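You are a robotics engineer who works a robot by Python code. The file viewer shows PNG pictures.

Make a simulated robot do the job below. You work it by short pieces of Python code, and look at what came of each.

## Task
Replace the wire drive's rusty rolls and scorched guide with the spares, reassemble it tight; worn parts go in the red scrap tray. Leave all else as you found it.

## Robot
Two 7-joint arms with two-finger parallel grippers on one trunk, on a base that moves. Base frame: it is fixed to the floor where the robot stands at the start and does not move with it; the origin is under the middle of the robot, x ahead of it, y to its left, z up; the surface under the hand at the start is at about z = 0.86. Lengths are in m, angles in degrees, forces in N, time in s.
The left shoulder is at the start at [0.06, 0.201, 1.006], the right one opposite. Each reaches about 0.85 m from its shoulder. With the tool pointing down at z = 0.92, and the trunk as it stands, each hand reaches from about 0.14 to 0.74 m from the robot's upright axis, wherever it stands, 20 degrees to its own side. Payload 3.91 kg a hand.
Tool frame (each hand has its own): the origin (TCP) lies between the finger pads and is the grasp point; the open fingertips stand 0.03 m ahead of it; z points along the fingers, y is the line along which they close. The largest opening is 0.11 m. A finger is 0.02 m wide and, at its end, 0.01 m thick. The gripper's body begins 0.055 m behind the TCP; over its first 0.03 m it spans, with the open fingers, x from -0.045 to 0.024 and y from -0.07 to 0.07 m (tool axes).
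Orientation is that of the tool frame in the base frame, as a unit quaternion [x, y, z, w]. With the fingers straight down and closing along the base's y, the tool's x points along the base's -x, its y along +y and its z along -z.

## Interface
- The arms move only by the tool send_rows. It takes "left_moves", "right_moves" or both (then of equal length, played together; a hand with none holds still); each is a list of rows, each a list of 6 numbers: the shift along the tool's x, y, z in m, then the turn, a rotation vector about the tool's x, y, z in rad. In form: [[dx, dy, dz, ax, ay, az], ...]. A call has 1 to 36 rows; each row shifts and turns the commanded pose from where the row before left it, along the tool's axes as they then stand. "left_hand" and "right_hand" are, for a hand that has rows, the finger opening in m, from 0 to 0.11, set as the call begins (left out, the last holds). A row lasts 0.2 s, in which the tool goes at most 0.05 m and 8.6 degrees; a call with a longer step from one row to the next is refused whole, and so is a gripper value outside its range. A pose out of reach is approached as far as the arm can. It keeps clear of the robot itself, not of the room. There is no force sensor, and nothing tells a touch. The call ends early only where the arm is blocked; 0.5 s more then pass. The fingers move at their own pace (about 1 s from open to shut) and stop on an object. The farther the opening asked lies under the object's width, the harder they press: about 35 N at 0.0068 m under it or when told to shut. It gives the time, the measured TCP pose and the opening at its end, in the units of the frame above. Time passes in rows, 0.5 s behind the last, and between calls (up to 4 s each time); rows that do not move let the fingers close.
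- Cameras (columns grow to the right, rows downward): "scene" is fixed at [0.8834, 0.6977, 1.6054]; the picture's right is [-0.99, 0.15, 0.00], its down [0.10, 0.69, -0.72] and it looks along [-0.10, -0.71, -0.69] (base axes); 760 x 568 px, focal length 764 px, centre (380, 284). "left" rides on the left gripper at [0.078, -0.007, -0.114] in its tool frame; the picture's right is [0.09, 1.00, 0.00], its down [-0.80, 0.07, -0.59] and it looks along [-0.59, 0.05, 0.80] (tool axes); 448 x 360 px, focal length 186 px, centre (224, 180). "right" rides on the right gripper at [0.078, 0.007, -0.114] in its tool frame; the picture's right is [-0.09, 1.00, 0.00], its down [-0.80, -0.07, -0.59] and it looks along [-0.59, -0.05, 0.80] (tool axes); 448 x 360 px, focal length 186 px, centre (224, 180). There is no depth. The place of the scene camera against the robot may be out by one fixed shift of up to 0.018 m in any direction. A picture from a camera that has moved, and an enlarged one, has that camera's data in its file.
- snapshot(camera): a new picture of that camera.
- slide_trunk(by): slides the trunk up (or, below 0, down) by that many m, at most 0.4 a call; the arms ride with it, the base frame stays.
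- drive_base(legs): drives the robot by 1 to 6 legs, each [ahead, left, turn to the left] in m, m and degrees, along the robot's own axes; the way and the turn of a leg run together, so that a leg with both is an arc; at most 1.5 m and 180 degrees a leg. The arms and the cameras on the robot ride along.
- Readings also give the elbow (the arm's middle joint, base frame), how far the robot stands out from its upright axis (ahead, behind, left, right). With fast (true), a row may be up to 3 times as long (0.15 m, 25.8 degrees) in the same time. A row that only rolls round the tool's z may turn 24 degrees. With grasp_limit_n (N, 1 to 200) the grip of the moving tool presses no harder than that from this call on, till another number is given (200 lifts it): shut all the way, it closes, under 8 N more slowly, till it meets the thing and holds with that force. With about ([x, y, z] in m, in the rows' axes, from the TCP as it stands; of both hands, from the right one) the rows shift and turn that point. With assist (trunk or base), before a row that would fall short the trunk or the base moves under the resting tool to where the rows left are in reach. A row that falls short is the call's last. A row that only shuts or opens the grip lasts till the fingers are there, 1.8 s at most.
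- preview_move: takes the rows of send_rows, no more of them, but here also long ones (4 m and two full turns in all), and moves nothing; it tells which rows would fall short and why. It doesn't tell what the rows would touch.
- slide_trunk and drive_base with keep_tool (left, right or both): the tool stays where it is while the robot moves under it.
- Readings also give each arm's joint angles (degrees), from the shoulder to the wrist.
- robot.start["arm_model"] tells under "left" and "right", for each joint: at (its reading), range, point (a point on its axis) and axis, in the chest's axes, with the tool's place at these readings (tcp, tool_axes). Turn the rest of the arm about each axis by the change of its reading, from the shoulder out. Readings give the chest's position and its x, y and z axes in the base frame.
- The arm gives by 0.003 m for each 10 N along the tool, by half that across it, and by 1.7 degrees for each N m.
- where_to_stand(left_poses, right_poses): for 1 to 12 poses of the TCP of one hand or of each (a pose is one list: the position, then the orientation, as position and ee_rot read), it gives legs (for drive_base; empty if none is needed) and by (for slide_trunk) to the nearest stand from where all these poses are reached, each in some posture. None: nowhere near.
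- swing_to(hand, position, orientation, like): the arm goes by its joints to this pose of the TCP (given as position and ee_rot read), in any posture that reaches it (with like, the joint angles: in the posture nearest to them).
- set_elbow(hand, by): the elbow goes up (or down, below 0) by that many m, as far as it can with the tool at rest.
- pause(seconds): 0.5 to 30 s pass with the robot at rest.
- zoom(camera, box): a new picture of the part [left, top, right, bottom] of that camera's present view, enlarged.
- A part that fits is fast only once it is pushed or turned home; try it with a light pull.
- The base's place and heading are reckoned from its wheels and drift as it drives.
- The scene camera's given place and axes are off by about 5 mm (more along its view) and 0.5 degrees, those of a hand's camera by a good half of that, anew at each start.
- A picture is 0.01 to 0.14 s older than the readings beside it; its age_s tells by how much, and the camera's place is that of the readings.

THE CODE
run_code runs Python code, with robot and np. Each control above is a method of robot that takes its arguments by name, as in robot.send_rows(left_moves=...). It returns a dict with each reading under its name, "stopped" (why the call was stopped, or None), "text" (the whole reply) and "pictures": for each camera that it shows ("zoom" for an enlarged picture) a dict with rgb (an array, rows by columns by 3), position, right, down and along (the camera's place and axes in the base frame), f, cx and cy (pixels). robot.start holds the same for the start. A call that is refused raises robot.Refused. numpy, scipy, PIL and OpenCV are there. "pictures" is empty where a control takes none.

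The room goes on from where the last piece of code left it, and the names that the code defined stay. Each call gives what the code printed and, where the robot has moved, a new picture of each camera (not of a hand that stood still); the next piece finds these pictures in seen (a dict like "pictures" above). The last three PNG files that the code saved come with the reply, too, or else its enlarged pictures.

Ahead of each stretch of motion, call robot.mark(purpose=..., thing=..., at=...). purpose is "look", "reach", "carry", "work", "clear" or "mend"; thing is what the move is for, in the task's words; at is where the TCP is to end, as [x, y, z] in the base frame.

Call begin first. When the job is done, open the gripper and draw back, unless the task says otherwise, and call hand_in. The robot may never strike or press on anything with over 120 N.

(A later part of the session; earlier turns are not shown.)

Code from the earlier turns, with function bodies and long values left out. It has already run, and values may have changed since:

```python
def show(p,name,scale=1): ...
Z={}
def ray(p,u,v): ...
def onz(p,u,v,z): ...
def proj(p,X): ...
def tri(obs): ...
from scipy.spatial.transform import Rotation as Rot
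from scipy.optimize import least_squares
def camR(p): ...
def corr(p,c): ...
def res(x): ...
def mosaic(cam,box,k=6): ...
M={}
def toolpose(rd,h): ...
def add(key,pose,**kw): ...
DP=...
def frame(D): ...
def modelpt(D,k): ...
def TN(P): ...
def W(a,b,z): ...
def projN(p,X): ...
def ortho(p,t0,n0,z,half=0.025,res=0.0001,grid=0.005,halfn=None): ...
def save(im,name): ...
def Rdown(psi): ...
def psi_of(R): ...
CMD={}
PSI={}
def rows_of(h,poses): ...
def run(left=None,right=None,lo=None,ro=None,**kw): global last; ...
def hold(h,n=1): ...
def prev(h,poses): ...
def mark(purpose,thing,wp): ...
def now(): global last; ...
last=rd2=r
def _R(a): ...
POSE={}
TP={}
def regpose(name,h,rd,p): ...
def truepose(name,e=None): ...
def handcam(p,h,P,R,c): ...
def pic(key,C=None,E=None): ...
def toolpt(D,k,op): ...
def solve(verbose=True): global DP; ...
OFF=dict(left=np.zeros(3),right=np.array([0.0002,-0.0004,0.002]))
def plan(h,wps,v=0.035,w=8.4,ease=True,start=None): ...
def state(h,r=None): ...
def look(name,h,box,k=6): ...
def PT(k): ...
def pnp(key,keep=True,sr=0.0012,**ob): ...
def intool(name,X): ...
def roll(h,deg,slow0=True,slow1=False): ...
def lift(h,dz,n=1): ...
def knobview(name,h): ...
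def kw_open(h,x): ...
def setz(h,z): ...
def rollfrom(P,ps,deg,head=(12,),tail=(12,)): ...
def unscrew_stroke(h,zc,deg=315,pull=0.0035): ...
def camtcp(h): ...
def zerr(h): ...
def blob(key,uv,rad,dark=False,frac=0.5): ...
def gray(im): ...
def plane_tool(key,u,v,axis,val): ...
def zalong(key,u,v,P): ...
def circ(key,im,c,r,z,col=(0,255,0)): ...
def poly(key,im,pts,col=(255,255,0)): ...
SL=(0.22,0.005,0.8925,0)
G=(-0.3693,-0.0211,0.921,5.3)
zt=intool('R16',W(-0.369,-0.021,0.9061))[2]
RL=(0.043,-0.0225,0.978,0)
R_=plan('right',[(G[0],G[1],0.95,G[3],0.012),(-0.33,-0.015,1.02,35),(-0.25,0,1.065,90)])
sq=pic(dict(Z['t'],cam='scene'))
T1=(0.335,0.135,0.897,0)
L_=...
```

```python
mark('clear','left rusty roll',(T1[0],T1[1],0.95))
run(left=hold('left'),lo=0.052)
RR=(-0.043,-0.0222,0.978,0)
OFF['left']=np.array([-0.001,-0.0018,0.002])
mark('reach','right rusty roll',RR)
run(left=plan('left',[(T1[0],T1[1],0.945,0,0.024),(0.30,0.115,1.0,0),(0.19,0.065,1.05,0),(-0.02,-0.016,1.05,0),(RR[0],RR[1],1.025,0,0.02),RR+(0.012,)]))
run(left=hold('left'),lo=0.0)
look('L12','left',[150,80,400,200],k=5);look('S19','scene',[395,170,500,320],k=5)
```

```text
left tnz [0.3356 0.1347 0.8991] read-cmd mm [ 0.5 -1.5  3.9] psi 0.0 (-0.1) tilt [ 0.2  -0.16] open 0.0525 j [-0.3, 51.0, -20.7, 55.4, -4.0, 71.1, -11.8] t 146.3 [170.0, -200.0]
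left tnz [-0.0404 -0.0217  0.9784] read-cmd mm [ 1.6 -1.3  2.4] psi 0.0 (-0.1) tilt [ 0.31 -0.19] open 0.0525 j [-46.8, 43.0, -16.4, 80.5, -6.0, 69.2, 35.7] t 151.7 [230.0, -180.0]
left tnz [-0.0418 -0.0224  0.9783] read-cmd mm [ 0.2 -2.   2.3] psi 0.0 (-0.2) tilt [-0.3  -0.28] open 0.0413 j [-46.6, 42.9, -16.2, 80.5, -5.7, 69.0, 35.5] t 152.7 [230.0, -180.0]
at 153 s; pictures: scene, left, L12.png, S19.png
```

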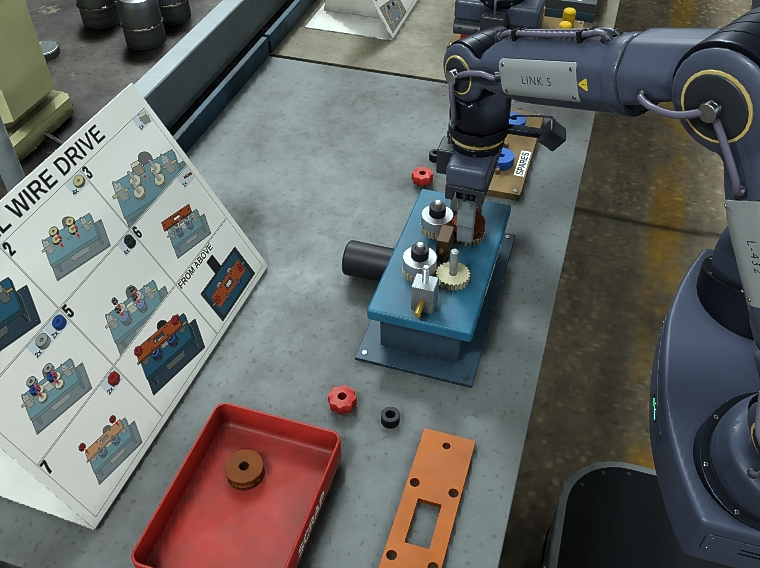

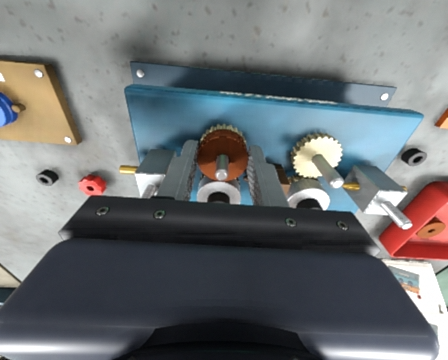

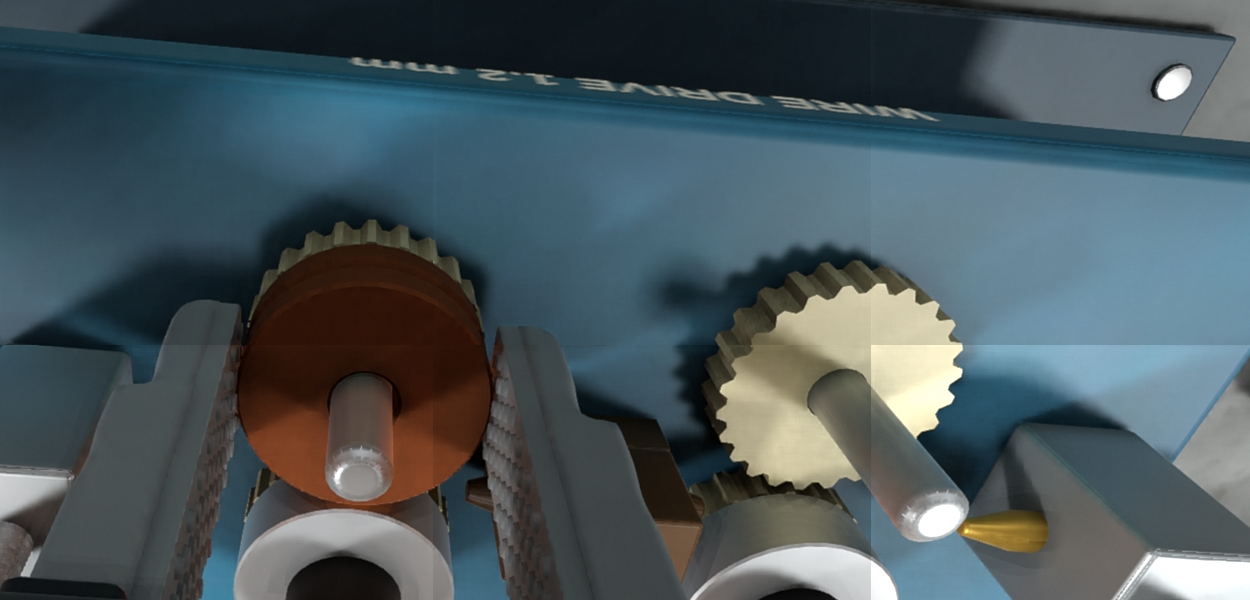

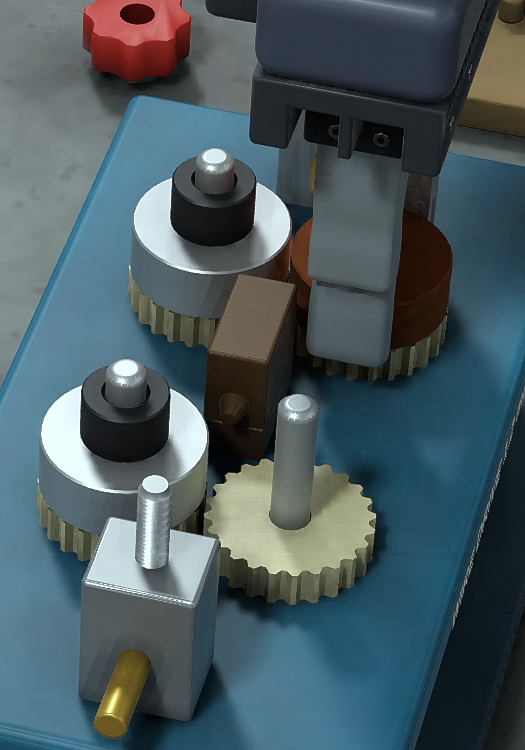

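```python
T2=(0.335,0.083,0.896,0)
mark('carry','right rusty roll',T2)
run(left=plan('left',[(-0.0435,-0.0215,0.99,0,0.006),(-0.0435,-0.0215,1.025,0,0.01),(-0.040,-0.021,1.05,0,0.025),(0.20,0.045,1.05,0,0.04),(0.31,0.076,1.0,0),(T2[0],T2[1],0.95,0),(T2[0],T2[1],0.912,0,0.02),T2+(0.008,)],ease=False))
print(last['left_opening'])
if 0.039<last['left_opening']<0.044:
    mark('clear','right rusty roll',(T2[0],T2[1],0.95))
    run(left=hold('left'),lo=0.052)
    OFF['left']=np.array([0.0005,-0.0015,0.002])
    mark('reach','scorched guide',(0,0,0.983))
    L_=plan('left',[(T2[0],T2[1],0.945,0,0.024),(0.30,0.075,1.0,-16),(0.19,0.047,1.05,-48),(0.02,0.004,1.05,-88),(0,0,1.025,-90,0.02)],ease=False)
    run(left=L_[:3]);run(left=L_[3:],lo=0.03)
    look('L13','left',[140,0,310,200],k=5)
    p=pic('L13')
    for k in ['shfR','shbR','shfL','shbL','stR','stL']:print(k,proj(p,PT(k)))
```

```text
left tnz [0.3353 0.0817 0.8984] read-cmd mm [-0.7 -3.1  4.4] psi 0.0 (-0.2) tilt [ 0.22 -0.05] open 0.0413 j [-3.7, 42.5, -24.0, 72.2, -4.1, 62.8, -12.7] t 158.3 [180.0, -220.0]
0.0413
left tnz [0.3363 0.0821 0.8962] read-cmd mm [ 0.3 -2.7  2.2] psi 0.0 (-0.2) tilt [ 0.22 -0.05] open 0.0522 j [-3.6, 42.6, -24.0, 72.2, -4.1, 62.7, -12.7] t 159.2 [180.0, -220.0]
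left tnz [0.3345 0.0838 0.9448] read-cmd mm [ 0.  -0.7  1.8] psi 0.0 (-0.2) tilt [ 0.22 -0.05] open 0.0522 j [-5.5, 39.3, -24.2, 68.7, -5.0, 69.8, -12.1] t 160.9 [180.0, -210.0]
left tnz [-0.0018 -0.0008  1.0248] read-cmd mm [-1.3 -2.3  1.8] psi -90.0 (+0.1) tilt [0.19 0.12] open 0.0304 j [-33.6, 37.9, -0.8, 75.9, -16.8, 77.9, -52.2] t 164.8 [130.0, -270.0]
shfR [301.2235 907.1972]
shbR [504.4158 921.8161]
shfL [308.7286 465.9009]
shbL [582.4637 492.3197]
stR [ 383.4902 1148.2806]
stL [505.1446 -37.0647]
at 165 s; pictures: scene, left, L13.png
```

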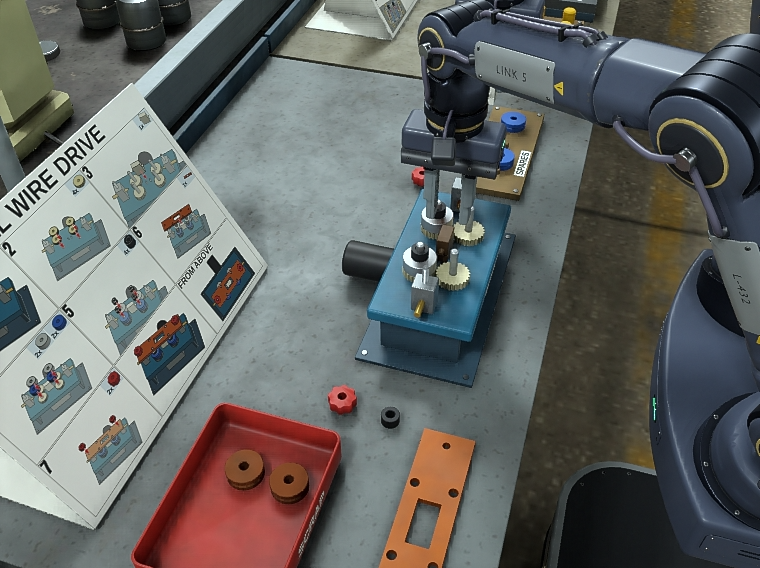

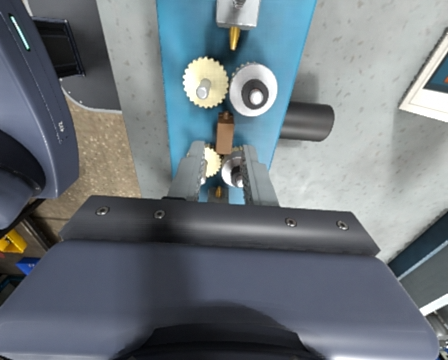

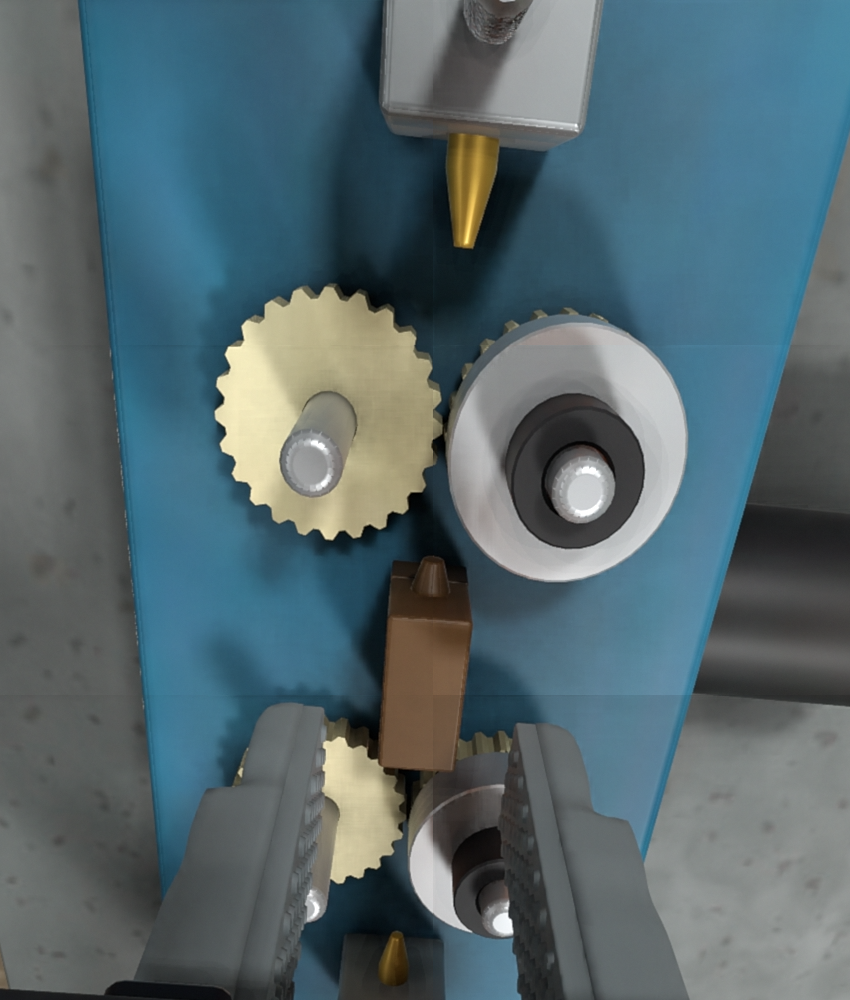

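```python
d=pnp('L13',shfL=(309.5,464),shbL=(583.5,491.5),shbR=(505,921,3),shfR=(303,906,4))
look('S20','scene',[405,190,495,300],k=6)
save(np.hstack([ortho(pic('L13'),0,0,0.969,0.025),ortho(pic('S15'),0,0,0.969,0.025),ortho(pic('S20'),0,0,0.9357,0.025)]),'o.png')
OFF['left']=np.array([d[0],d[1],0.002])
run(left=plan('left',[(0,0,0.983,-90)],v=0.012))
run(left=hold('left'),lo=0.0)
look('L14','left',[160,60,290,200],k=6);
```

```text
L13 res [ 0.1  0.4 -0.  -0.4  0.   0.  -0.3  0.1 -0.   0.   0.1 -0.2 -0.2  0. ] 
 true [-0.0009 -0.0012  1.0254] psi -89.92 tilt [0.13 0.07] true-cmd mm [-0.38 -2.75  2.37]
left tnz [ 0.0004 -0.0007  0.9824] read-cmd mm [ 0.  -3.4  1.4] psi -90.0 (+0.1) tilt [0.26 0.02] open 0.0304 j [-32.2, 40.0, -1.1, 80.3, -17.5, 71.3, -51.6] t 166.0 [140.0, -270.0]
left tnz [ 0.0002 -0.0008  0.9828] read-cmd mm [-0.2 -3.5  1.8] psi -90.0 (+0.1) tilt [0.26 0.02] open 0.0146 j [-32.3, 40.0, -1.1, 80.2, -17.5, 71.4, -51.6] t 167.0 [140.0, -270.0]
at 167 s; pictures: scene, left, S20.png, o.png, L14.png
```

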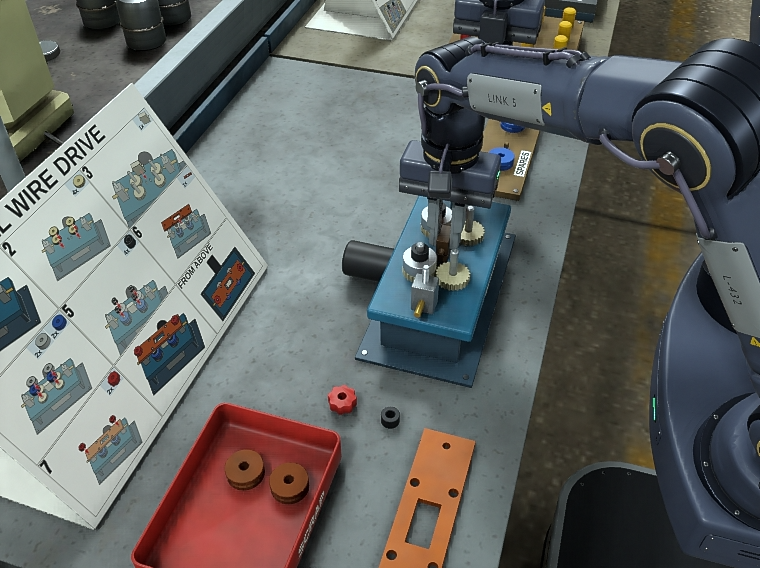

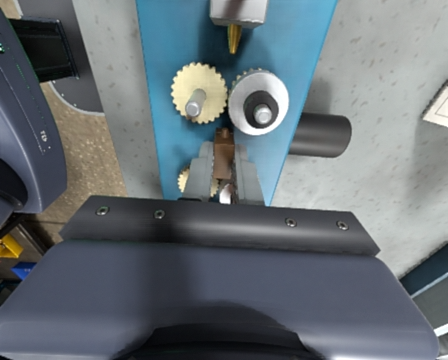

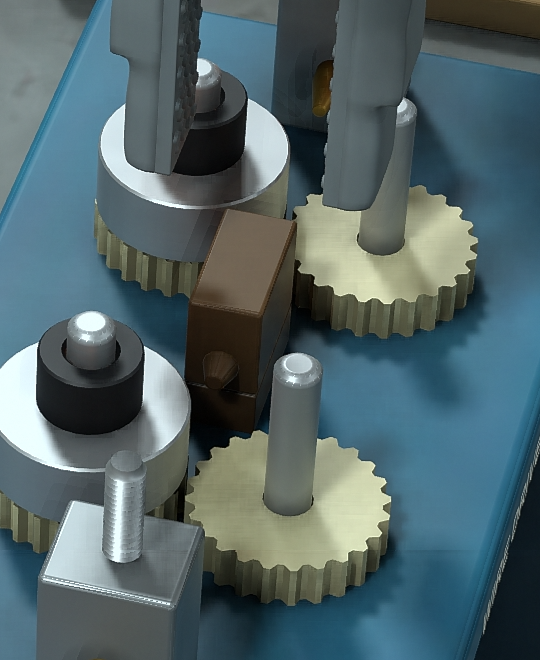

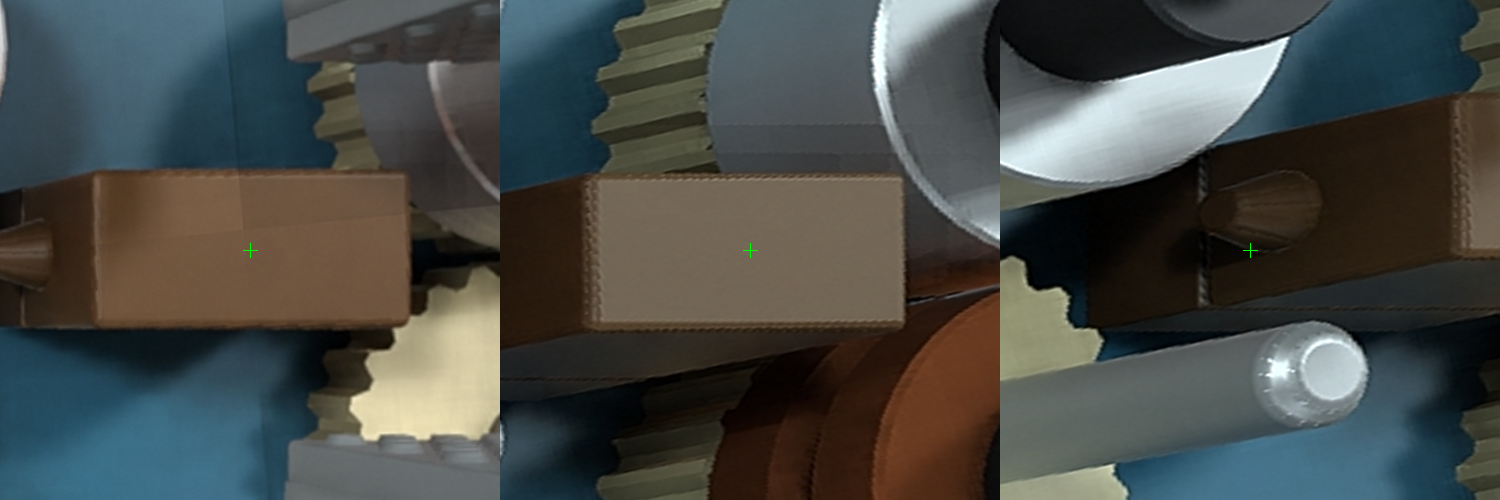

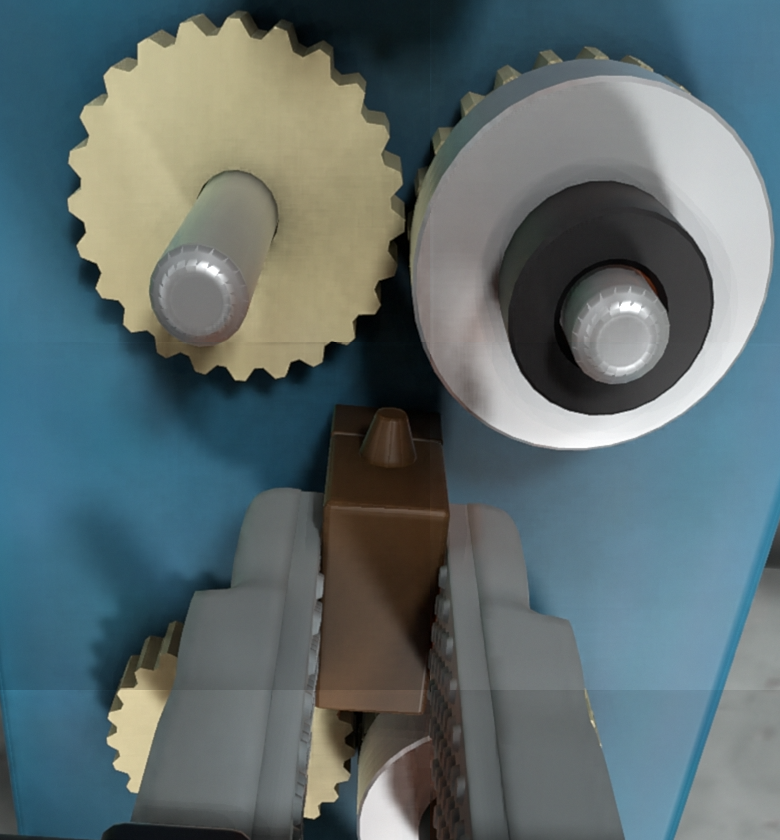

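```python
T3=(0.40,0.10,0.9115,-90)
mark('carry','scorched guide',T3)
run(left=plan('left',[(0,0,0.995,-90,0.004),(0,0,1.012,-90,0.006)],ease=False));print(zerr('left'))
look('L15','left',[160,60,290,200],k=6);look('S21','scene',[405,190,495,300],k=6);
```

```text
left tnz [-0.0003  0.0001  1.0119] read-cmd mm [-0.7 -2.6  1.9] psi -90.0 (+0.1) tilt [0.26 0.02] open 0.0146 j [-32.9, 38.7, -0.7, 76.9, -17.1, 76.1, -52.1] t 168.6 [130.0, -270.0]
0.0011982314935476968
at 169 s; pictures: scene, left, L15.png, S21.png
```

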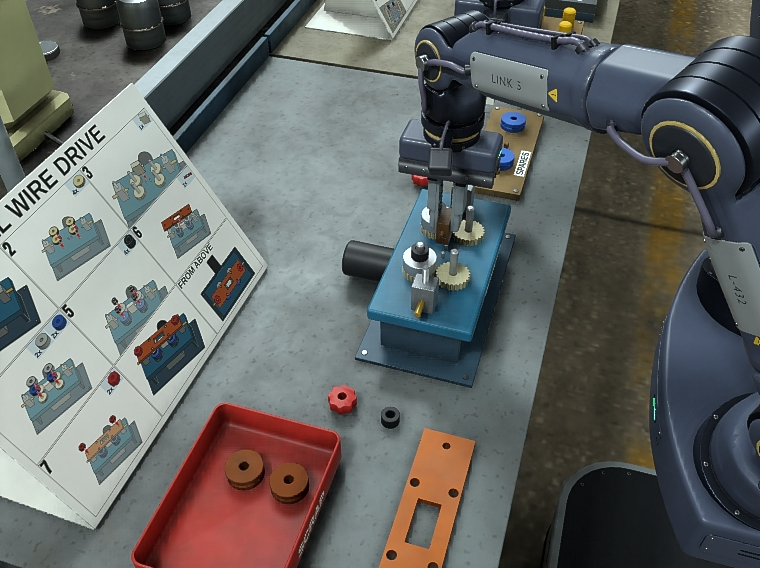

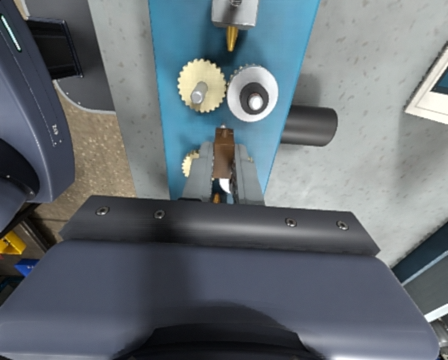

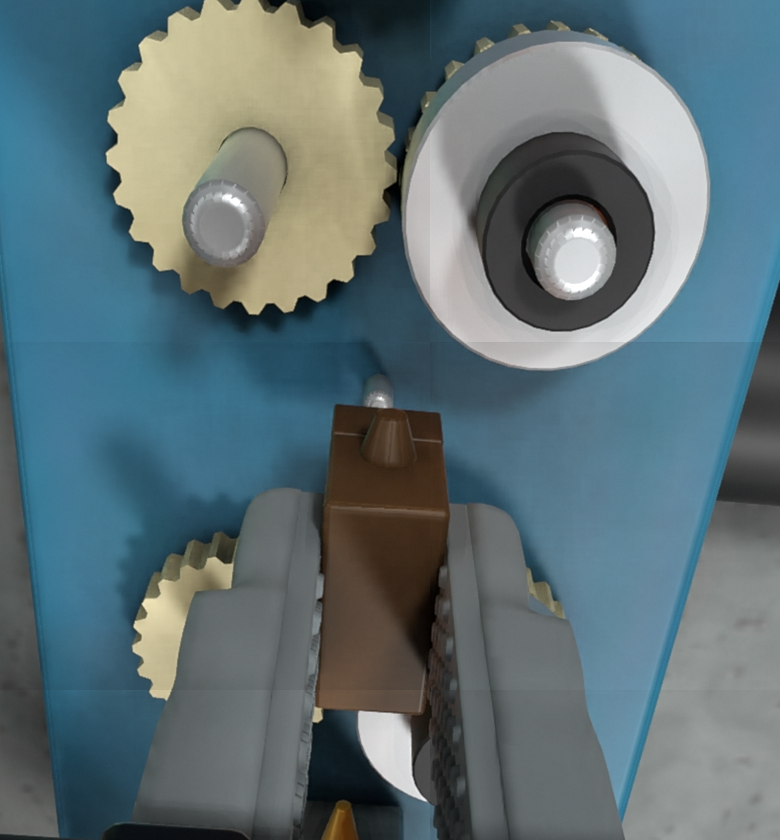

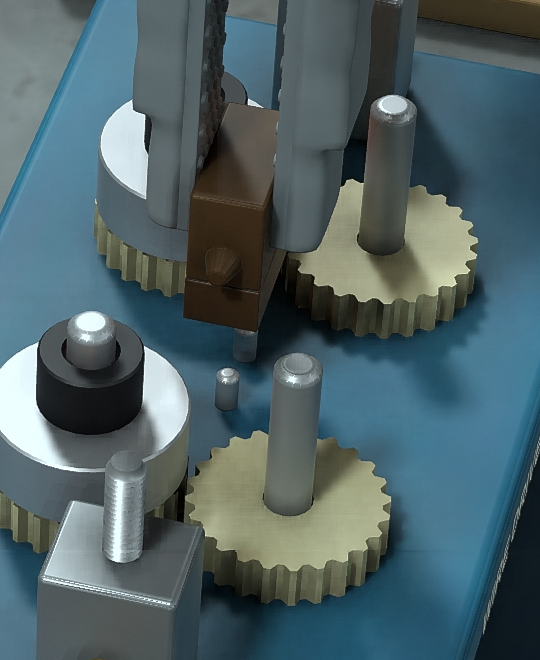

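```python
OFF['left']=np.array([0.0,-0.002,0.0025]);OFF['right']=np.array([-0.0005,-0.0012,0.002])
L_=plan('left',[(0,0,1.045,-90,0.017),(0.02,0.004,1.068,-90),(0.22,0.055,1.068,-90,0.04),(0.37,0.093,1.02,-90,0.04),(T3[0],T3[1],0.97,-90),(T3[0],T3[1],0.925,-90,0.023),T3+(0.007,)],ease=False)
R_=hold('right',4)+plan('right',[(-0.03,0,1.067,90),(0.0008,0,1.05,90,0.02),(0.0008,0,1.003,90,0.012)])
print(len(L_),len(R_))
run(left=L_,right=R_)
look('R17','right',[140,0,300,205],k=5);look('S22','scene',[405,180,495,300],k=6)
p=pic('R17')
for k in ['shfR','shbR','shfL','shbL','stR','stL']:print(k,proj(p,PT(k)))
```

```text
20 18
left tnz [0.4027 0.0993 0.9128] read-cmd mm [ 2.7 -2.7  3.8] psi -90.0 (+0.2) tilt [0.26 0.02] open 0.0146 j [11.7, 43.7, -8.0, 59.7, -14.7, 71.1, -103.3] t 173.6 [80.0, -310.0]
right tnz [0.0011 0.0001 1.0007] read-cmd mm [-0.2 -1.1 -0.3] psi 90.0 (+0.0) tilt [ 0.02 -0.25] open 0.0149 j [-15.3, 40.9, 26.5, 78.8, -33.2, 79.2, -40.9] t 173.6 [270.0, -150.0]
shfR [522.4486 498.2125]
shbR [200.0047 528.5214]
shfL [532.4914 986.59  ]
shbL [ 303.5578 1002.6994]
stR [ 267.4459 -131.2882]
stL [ 441.3989 1247.866 ]
at 174 s; pictures: scene, right, left, R17.png, S22.png
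```

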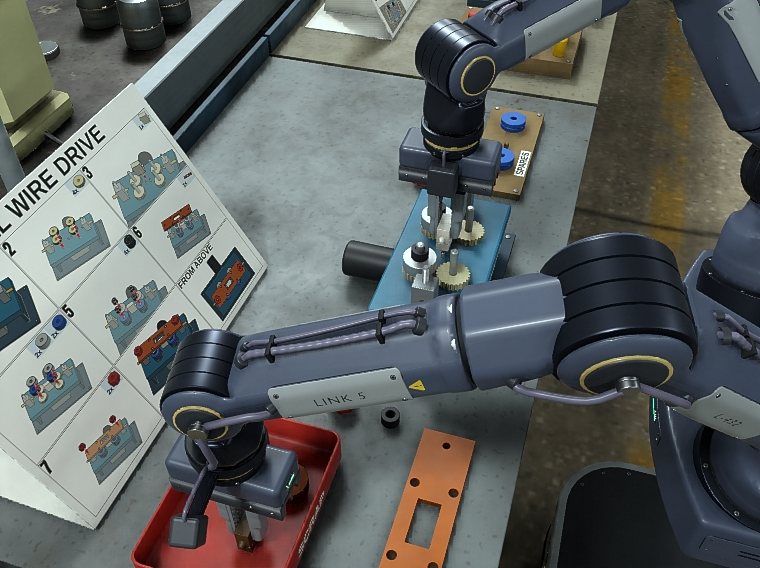

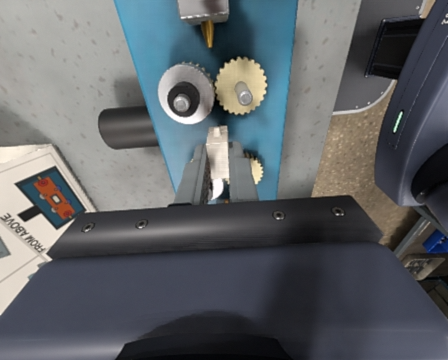

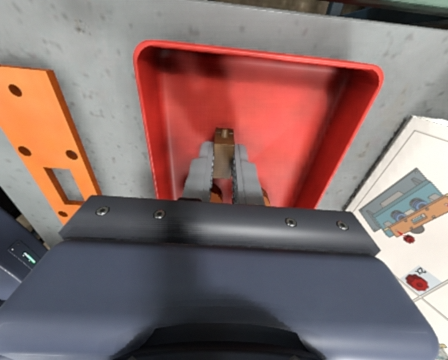

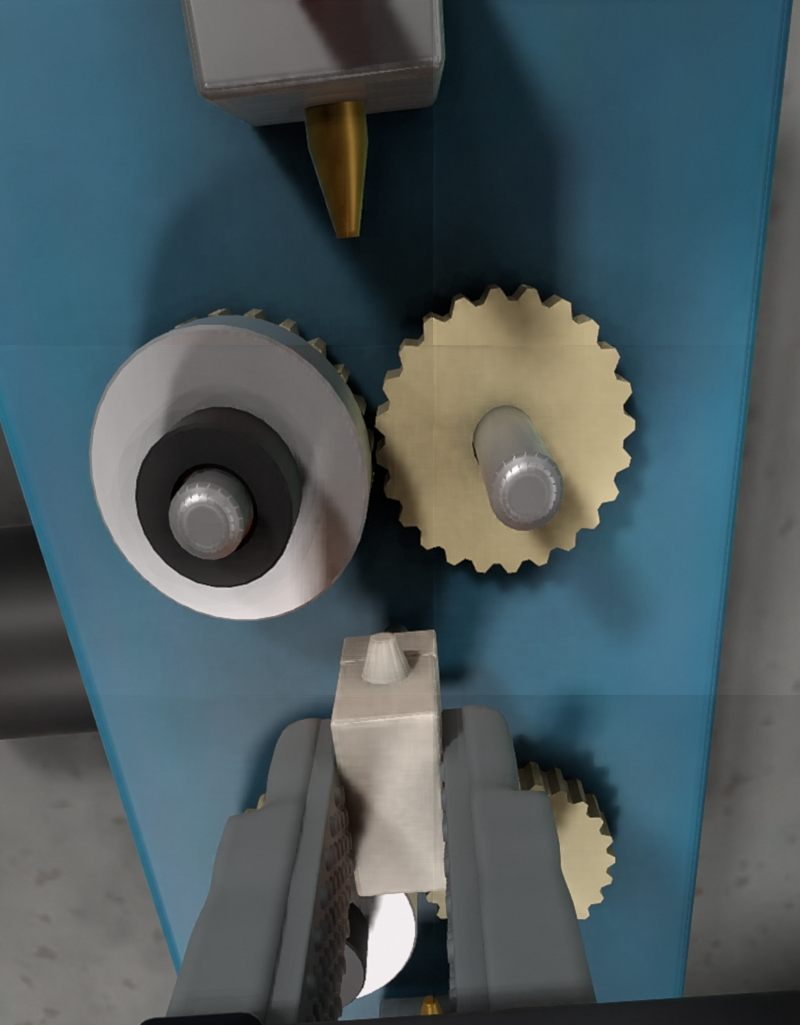

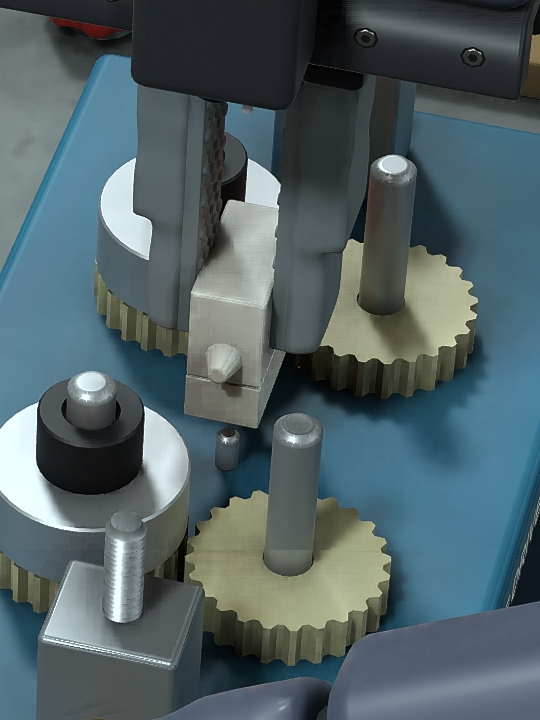

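```python
add('S22','S',shfR=(393,164),shfL=(299,424),shbL=(92,381.5))
def fitbox(kr,obs,shafts,x0):
    name=M[kr]['pose']
    def corner(x,st,sn,top):
        R=Rot.from_rotvec(x[3:6]);l=np.array([sn*0.0079,st*0.0159,0 if top else -0.0333]) # (n,t,z)
        v=R.apply(l);return W(x[0]+v[1],x[1]+v[0],x[2]+v[2])
    def rs(y):
        e,x=y[:6],y[6:];Q={kr:pic(kr,E={name:e})};r=[]
        for key,st,sn,top,u,v in obs:
            if key not in Q:Q[key]=pic(key)
            r+=list((proj(Q[key],corner(x,st,sn,top))-[u,v])/1.8)
        for k,v in shafts.items():r+=list((proj(Q[kr],PT(k))-v)/1.2)
        return np.r_[r,e[:3]/0.0012,e[3:]/0.0008]
    s=least_squares(rs,np.r_[np.zeros(6),x0,0,0,0],x_scale=0.001);TP[name]=s.x[:6];x=s.x[6:]
    P,R=truepose(name);print('res',s.fun.round(1));print('hand',TN(P),psi_of(R),'true-cmd',((TN(P)-TN(POSE[name]['cmd'][0]))*1000).round(2))
    print('guide top',x[:3],'rot deg (about n,t,z)',np.degrees(x[3:]).round(2),'bottom centre',TN((corner(x,1,1,0)+corner(x,-1,-1,0))/2));return x
x=fitbox('R17',[('R17',-1,1,1,332,722),('R17',-1,-1,1,441,712),('R17',1,1,1,358,896),('R17',1,-1,1,445,890),('R17',-1,1,0,344,638),('R17',-1,-1,0,435,630),
 ('S22',1,1,1,191,292),('S22',1,-1,1,268,305),('S22',-1,1,1,227,200),('S22',1,1,0,184,414),('S22',1,-1,0,259,428)],dict(shfR=(528,492),shbR=(206,523)),[0,0,0.988])
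print('pin',TN(onz(pic('S21'),228,373,0.9445)),zalong('S21',228,373,W(0.009,0,0)),TN(onz(pic('S21'),226,402,0.9357)),TN(onz(pic('S21'),245,354,0.9357)), TN(tri([(pic('S21'),228,373),(pic('L15'),378,400)])[0]))
```

```text
res [-0.8 -0.9 -1.3  0.1 -0.3  0.2  4.1 -0.   0.9 -0.2  0.4  0.2 -0.8  0.1
 -2.   0.9  0.7 -0.9 -0.1 -0.4 -1.2 -0.1 -0.7  0.6 -0.8 -0.1  0.1  0.1
  0.6  1.   0.2  0.8]
hand [0.0012 0.0003 1.0018] 90.12736688142331 true-cmd [-0.07 -0.85  0.76]
guide top [0.0004 0.0003 0.9881] rot deg (about n,t,z) [ 0.28  0.54 -0.14] bottom centre [ 0.0006 -0.      0.9548]
pin [ 0.0086 -0.0002  0.9445] 0.9447977287129183 [ 0.0082 -0.0001  0.9357] [-0.0079 -0.0002  0.9357] [ 0.0101 -0.0006  0.9459]
at 174 s; pictures: none, as the robot has not moved
```

```python
def rel(h,steps):
    "steps: cumulative (dt,dn,dz) from the present command"
    o,t,n=frame(DP);return [(CMD[h][0]+a*t+b*n+np.array([0,0,c]),PSI[h]) for a,b,c in steps]
mark('carry','spare guide',(0.0007,0,0.9827))
run(right=rel('right',[(-0.0005,0,-0.004),(-0.0005,0,-0.0075),(-0.0005,0,-0.0105),(-0.0005,0,-0.013),(-0.0005,0,-0.0155)]),left=hold('left'),lo=0.034);print(zerr('right'))
look('R18','right',[140,0,300,205],k=5);look('S23','scene',[405,180,495,300],k=6);
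```

```text
left tnz [0.4004 0.0974 0.9101] read-cmd mm [ 0.4 -4.6  1.1] psi -90.0 (+0.3) tilt [ 0.22 -0.13] open 0.0341 j [11.6, 43.7, -8.0, 60.1, -14.7, 70.9, -103.1] t 175.5 [80.0, -310.0]
right tnz [0.0003 0.0007 0.9868] read-cmd mm [-0.5 -0.5  1.3] psi 90.0 (+0.0) tilt [ 0.02 -0.25] open 0.0149 j [-14.8, 41.6, 26.0, 80.4, -33.7, 77.0, -40.5] t 175.5 [270.0, -150.0]
0.001684482361973605
at 176 s; pictures: scene, right, left, R18.png, S23.png
```

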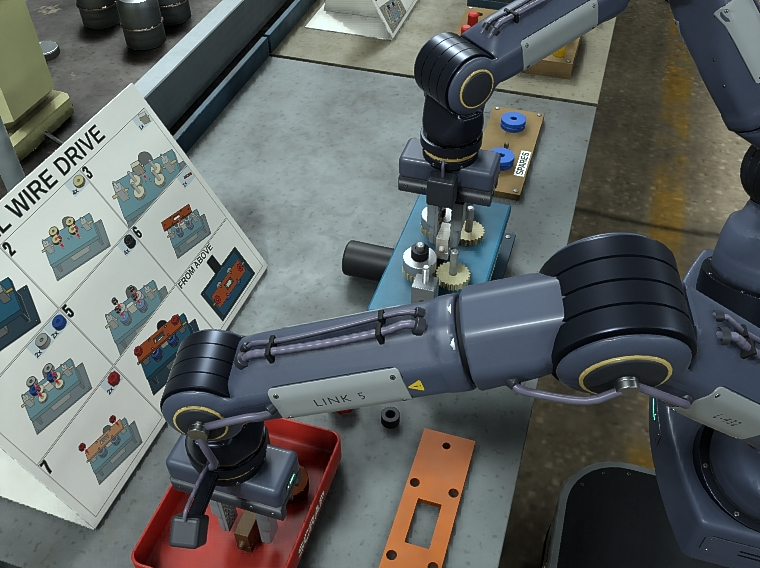

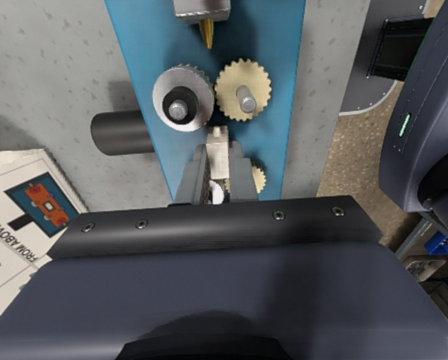

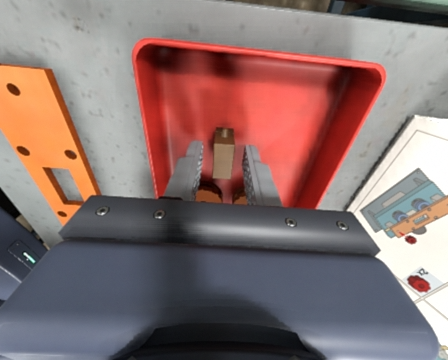

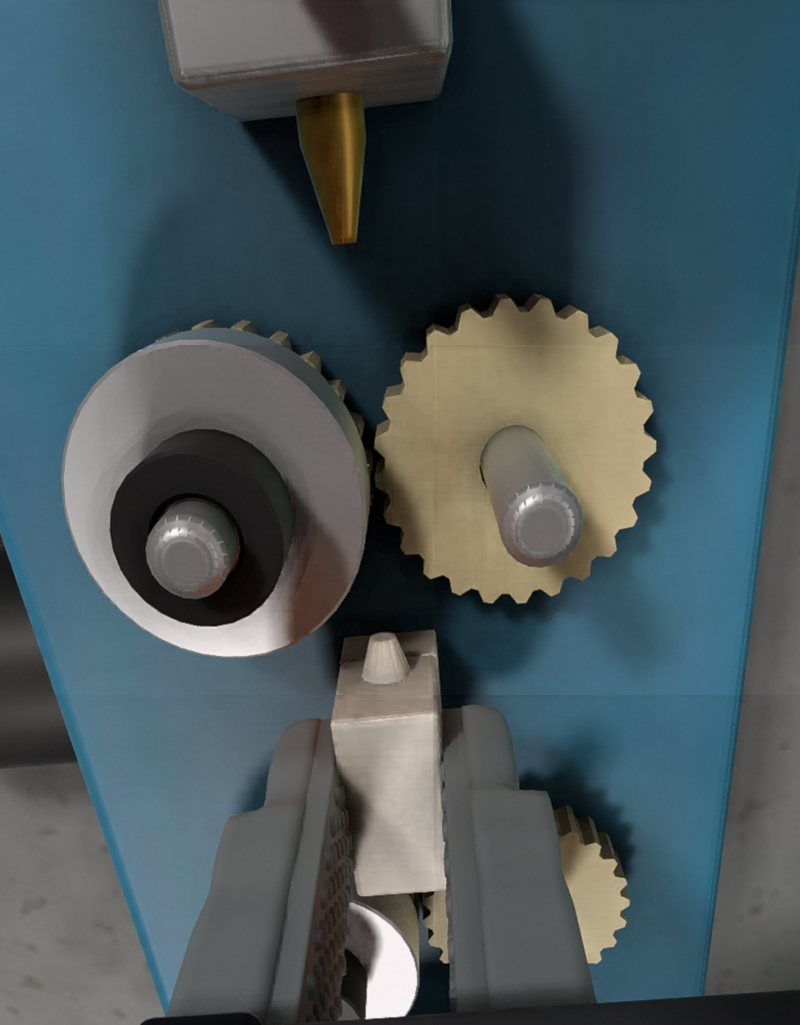

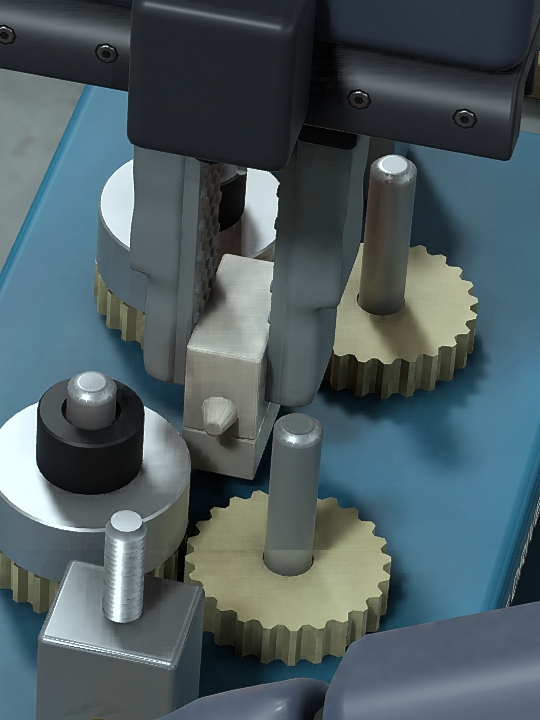

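```python
mark('work','spare guide',(0.0007,0,0.9827))
run(right=rel('right',[(0,0,-0.003),(0,0,-0.0055),(0,0,-0.0075)]));print(zerr('right'))
look('S24','scene',[405,190,495,300],k=6)
save(np.hstack([M['S20']['rgb'],M['S24']['rgb']]),'o.png')
```

```text
right tnz [0.0004 0.0005 0.982 ] read-cmd mm [-0.4 -0.7  4. ] psi 90.0 (-0.1) tilt [ 0.16 -0.04] open 0.0149 j [-14.8, 41.9, 25.8, 80.9, -34.0, 76.2, -40.3] t 176.3 [270.0, -150.0]
0.004329138314598691
at 176 s; pictures: scene, right, S24.png, o.png
```

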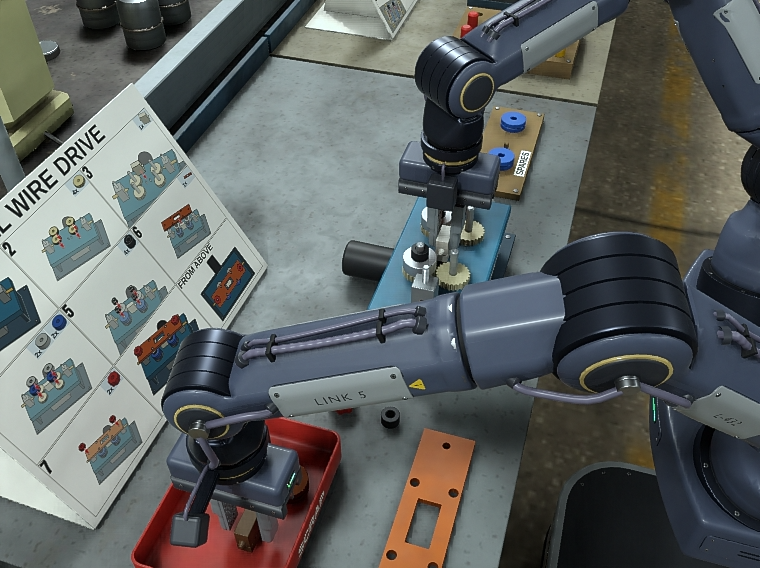

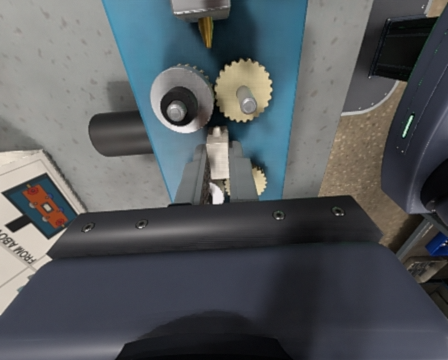

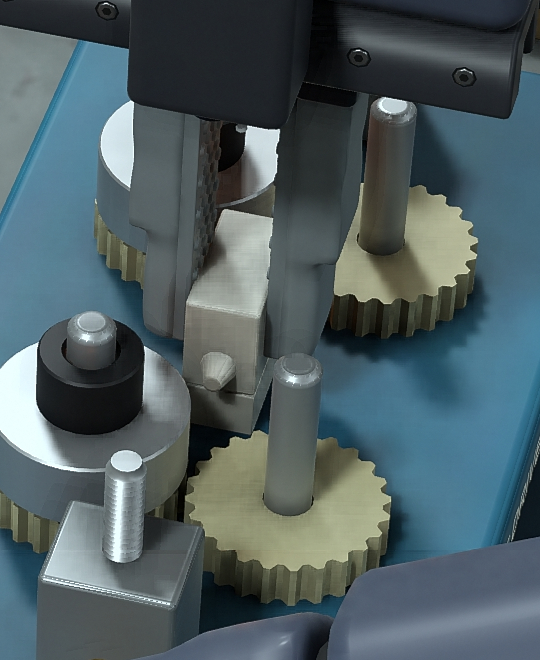

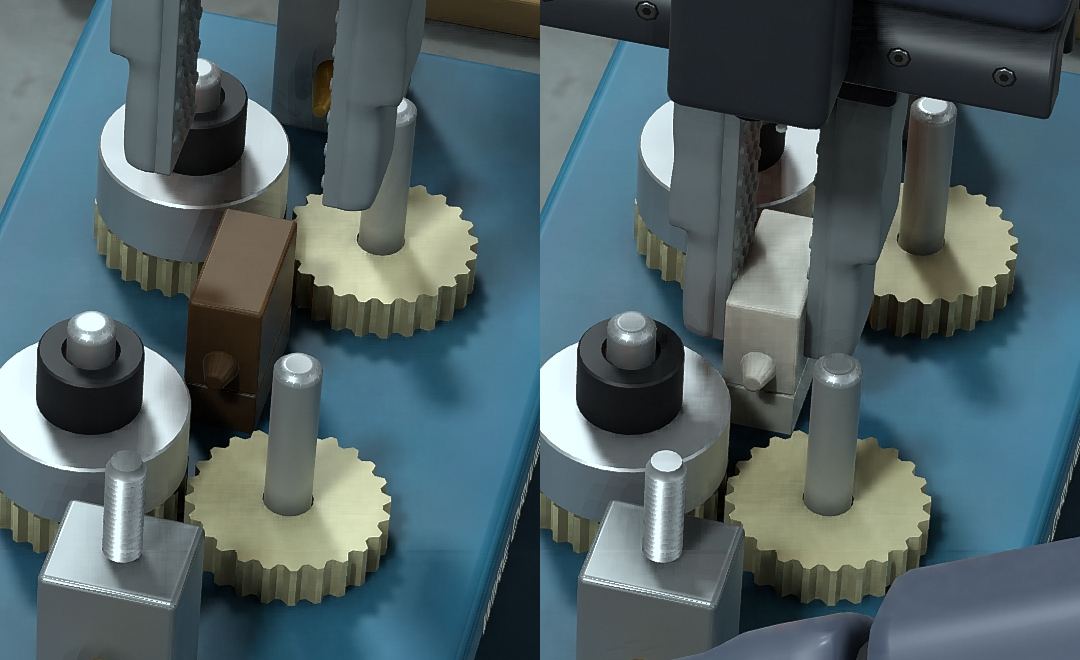

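```python
run(right=rel('right',[(0,0,0.003),(0,0,0.005)]));print(zerr('right'))
look('S25','scene',[405,190,495,300],k=6)
save(np.hstack([M['S24']['rgb'][150:500,100:400],M['S25']['rgb'][150:500,100:400]]).repeat(2,0).repeat(2,1),'o.png')
```

```text
right tnz [-0.0005  0.0003  0.9831] read-cmd mm [-1.3 -0.9  0.1] psi 90.0 (+0.1) tilt [ 0.08 -0.35] open 0.0149 j [-14.8, 41.8, 25.9, 80.6, -33.7, 76.6, -40.4] t 177.0 [270.0, -150.0]
0.0005033861632041114
at 177 s; pictures: scene, S25.png, o.png
```

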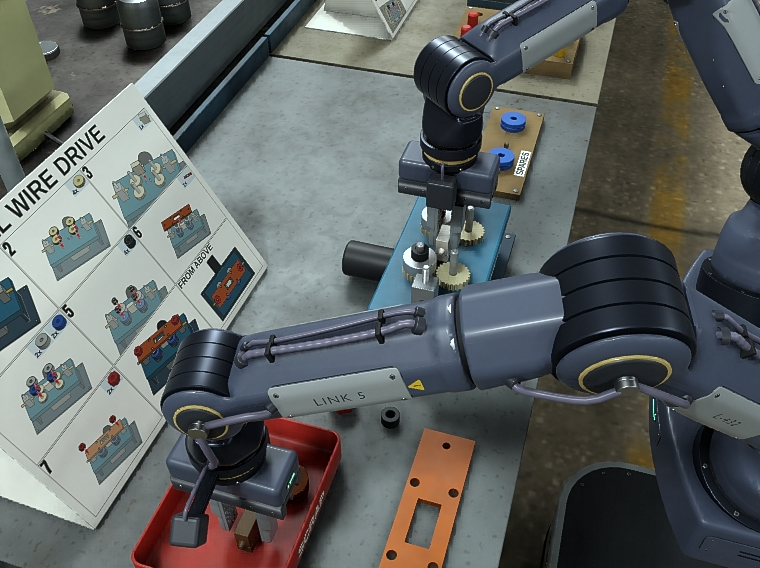

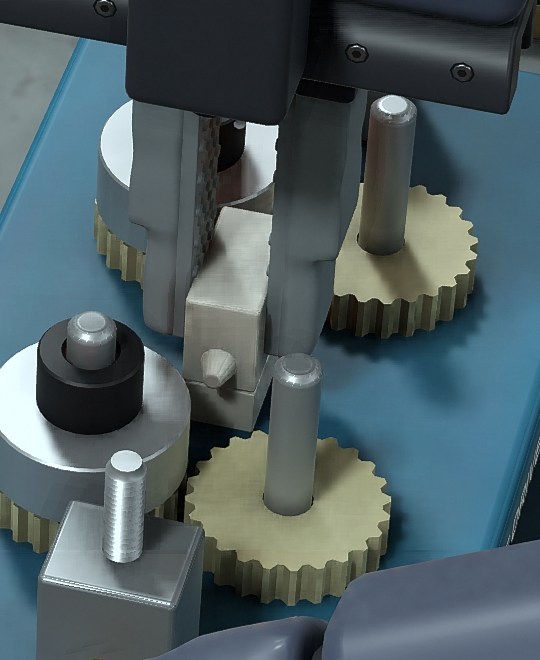

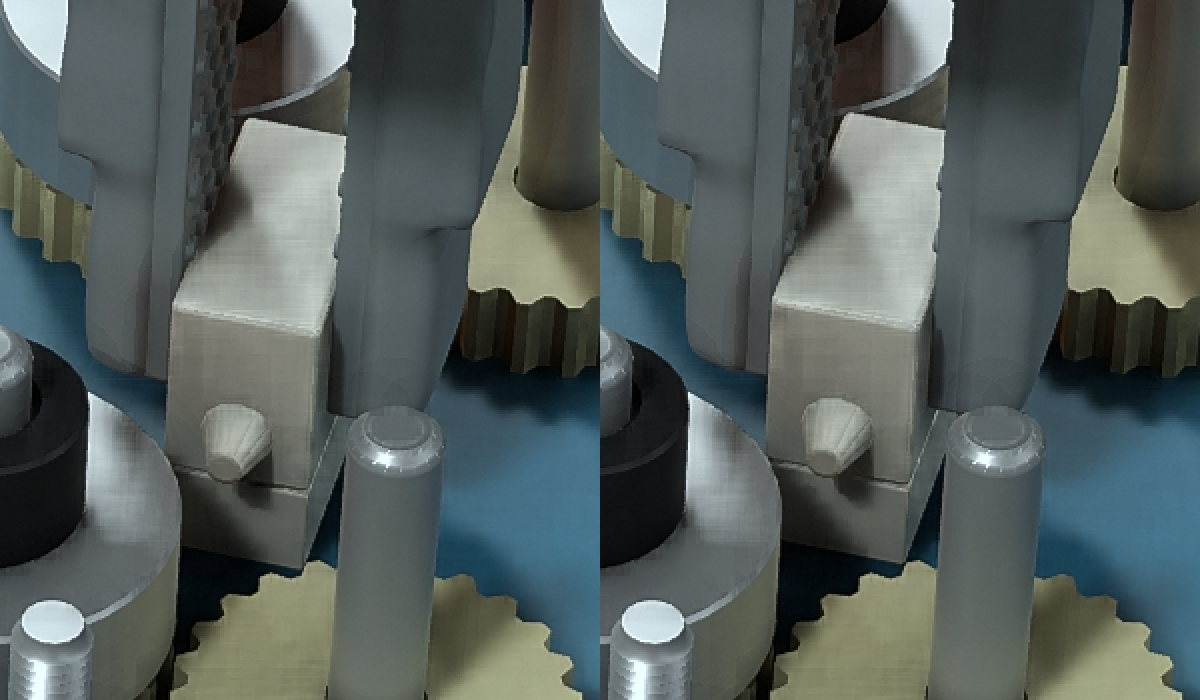

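```python
run(right=rel('right',[(0,0,-0.003),(0,0,-0.006),(0,0,-0.009),(0,0,-0.009)]));print(zerr('right'))
look('S26','scene',[405,190,495,300],k=6)
run(right=rel('right',[(0,0,0.005),(0,0,0.009)]));print(zerr('right'))
look('S27','scene',[405,190,495,300],k=6)
save(np.hstack([M[k]['rgb'][190:450,160:310] for k in('S20','S24','S26','S27')]).repeat(2,0).repeat(2,1),'o.png')
```

```text
right tnz [ 0.0004 -0.0001  0.9827] read-cmd mm [-0.4 -1.3  8.7] psi 90.0 (+0.1) tilt [-0.06  0.1 ] open 0.0149 j [-14.9, 42.0, 25.7, 80.8, -34.0, 76.1, -40.2] t 177.9 [270.0, -150.0]
0.008028033431354498
right tnz [0.0007 0.0002 0.9829] read-cmd mm [-0.1 -1.  -0.1] psi 90.0 (+0.1) tilt [ 0.02 -0.26] open 0.0149 j [-14.0, 42.2, 27.2, 80.7, -34.7, 76.8, -39.7] t 178.6 [270.0, -150.0]
0.0003437472745867476
at 179 s; pictures: scene, S26.png, S27.png, o.png
```

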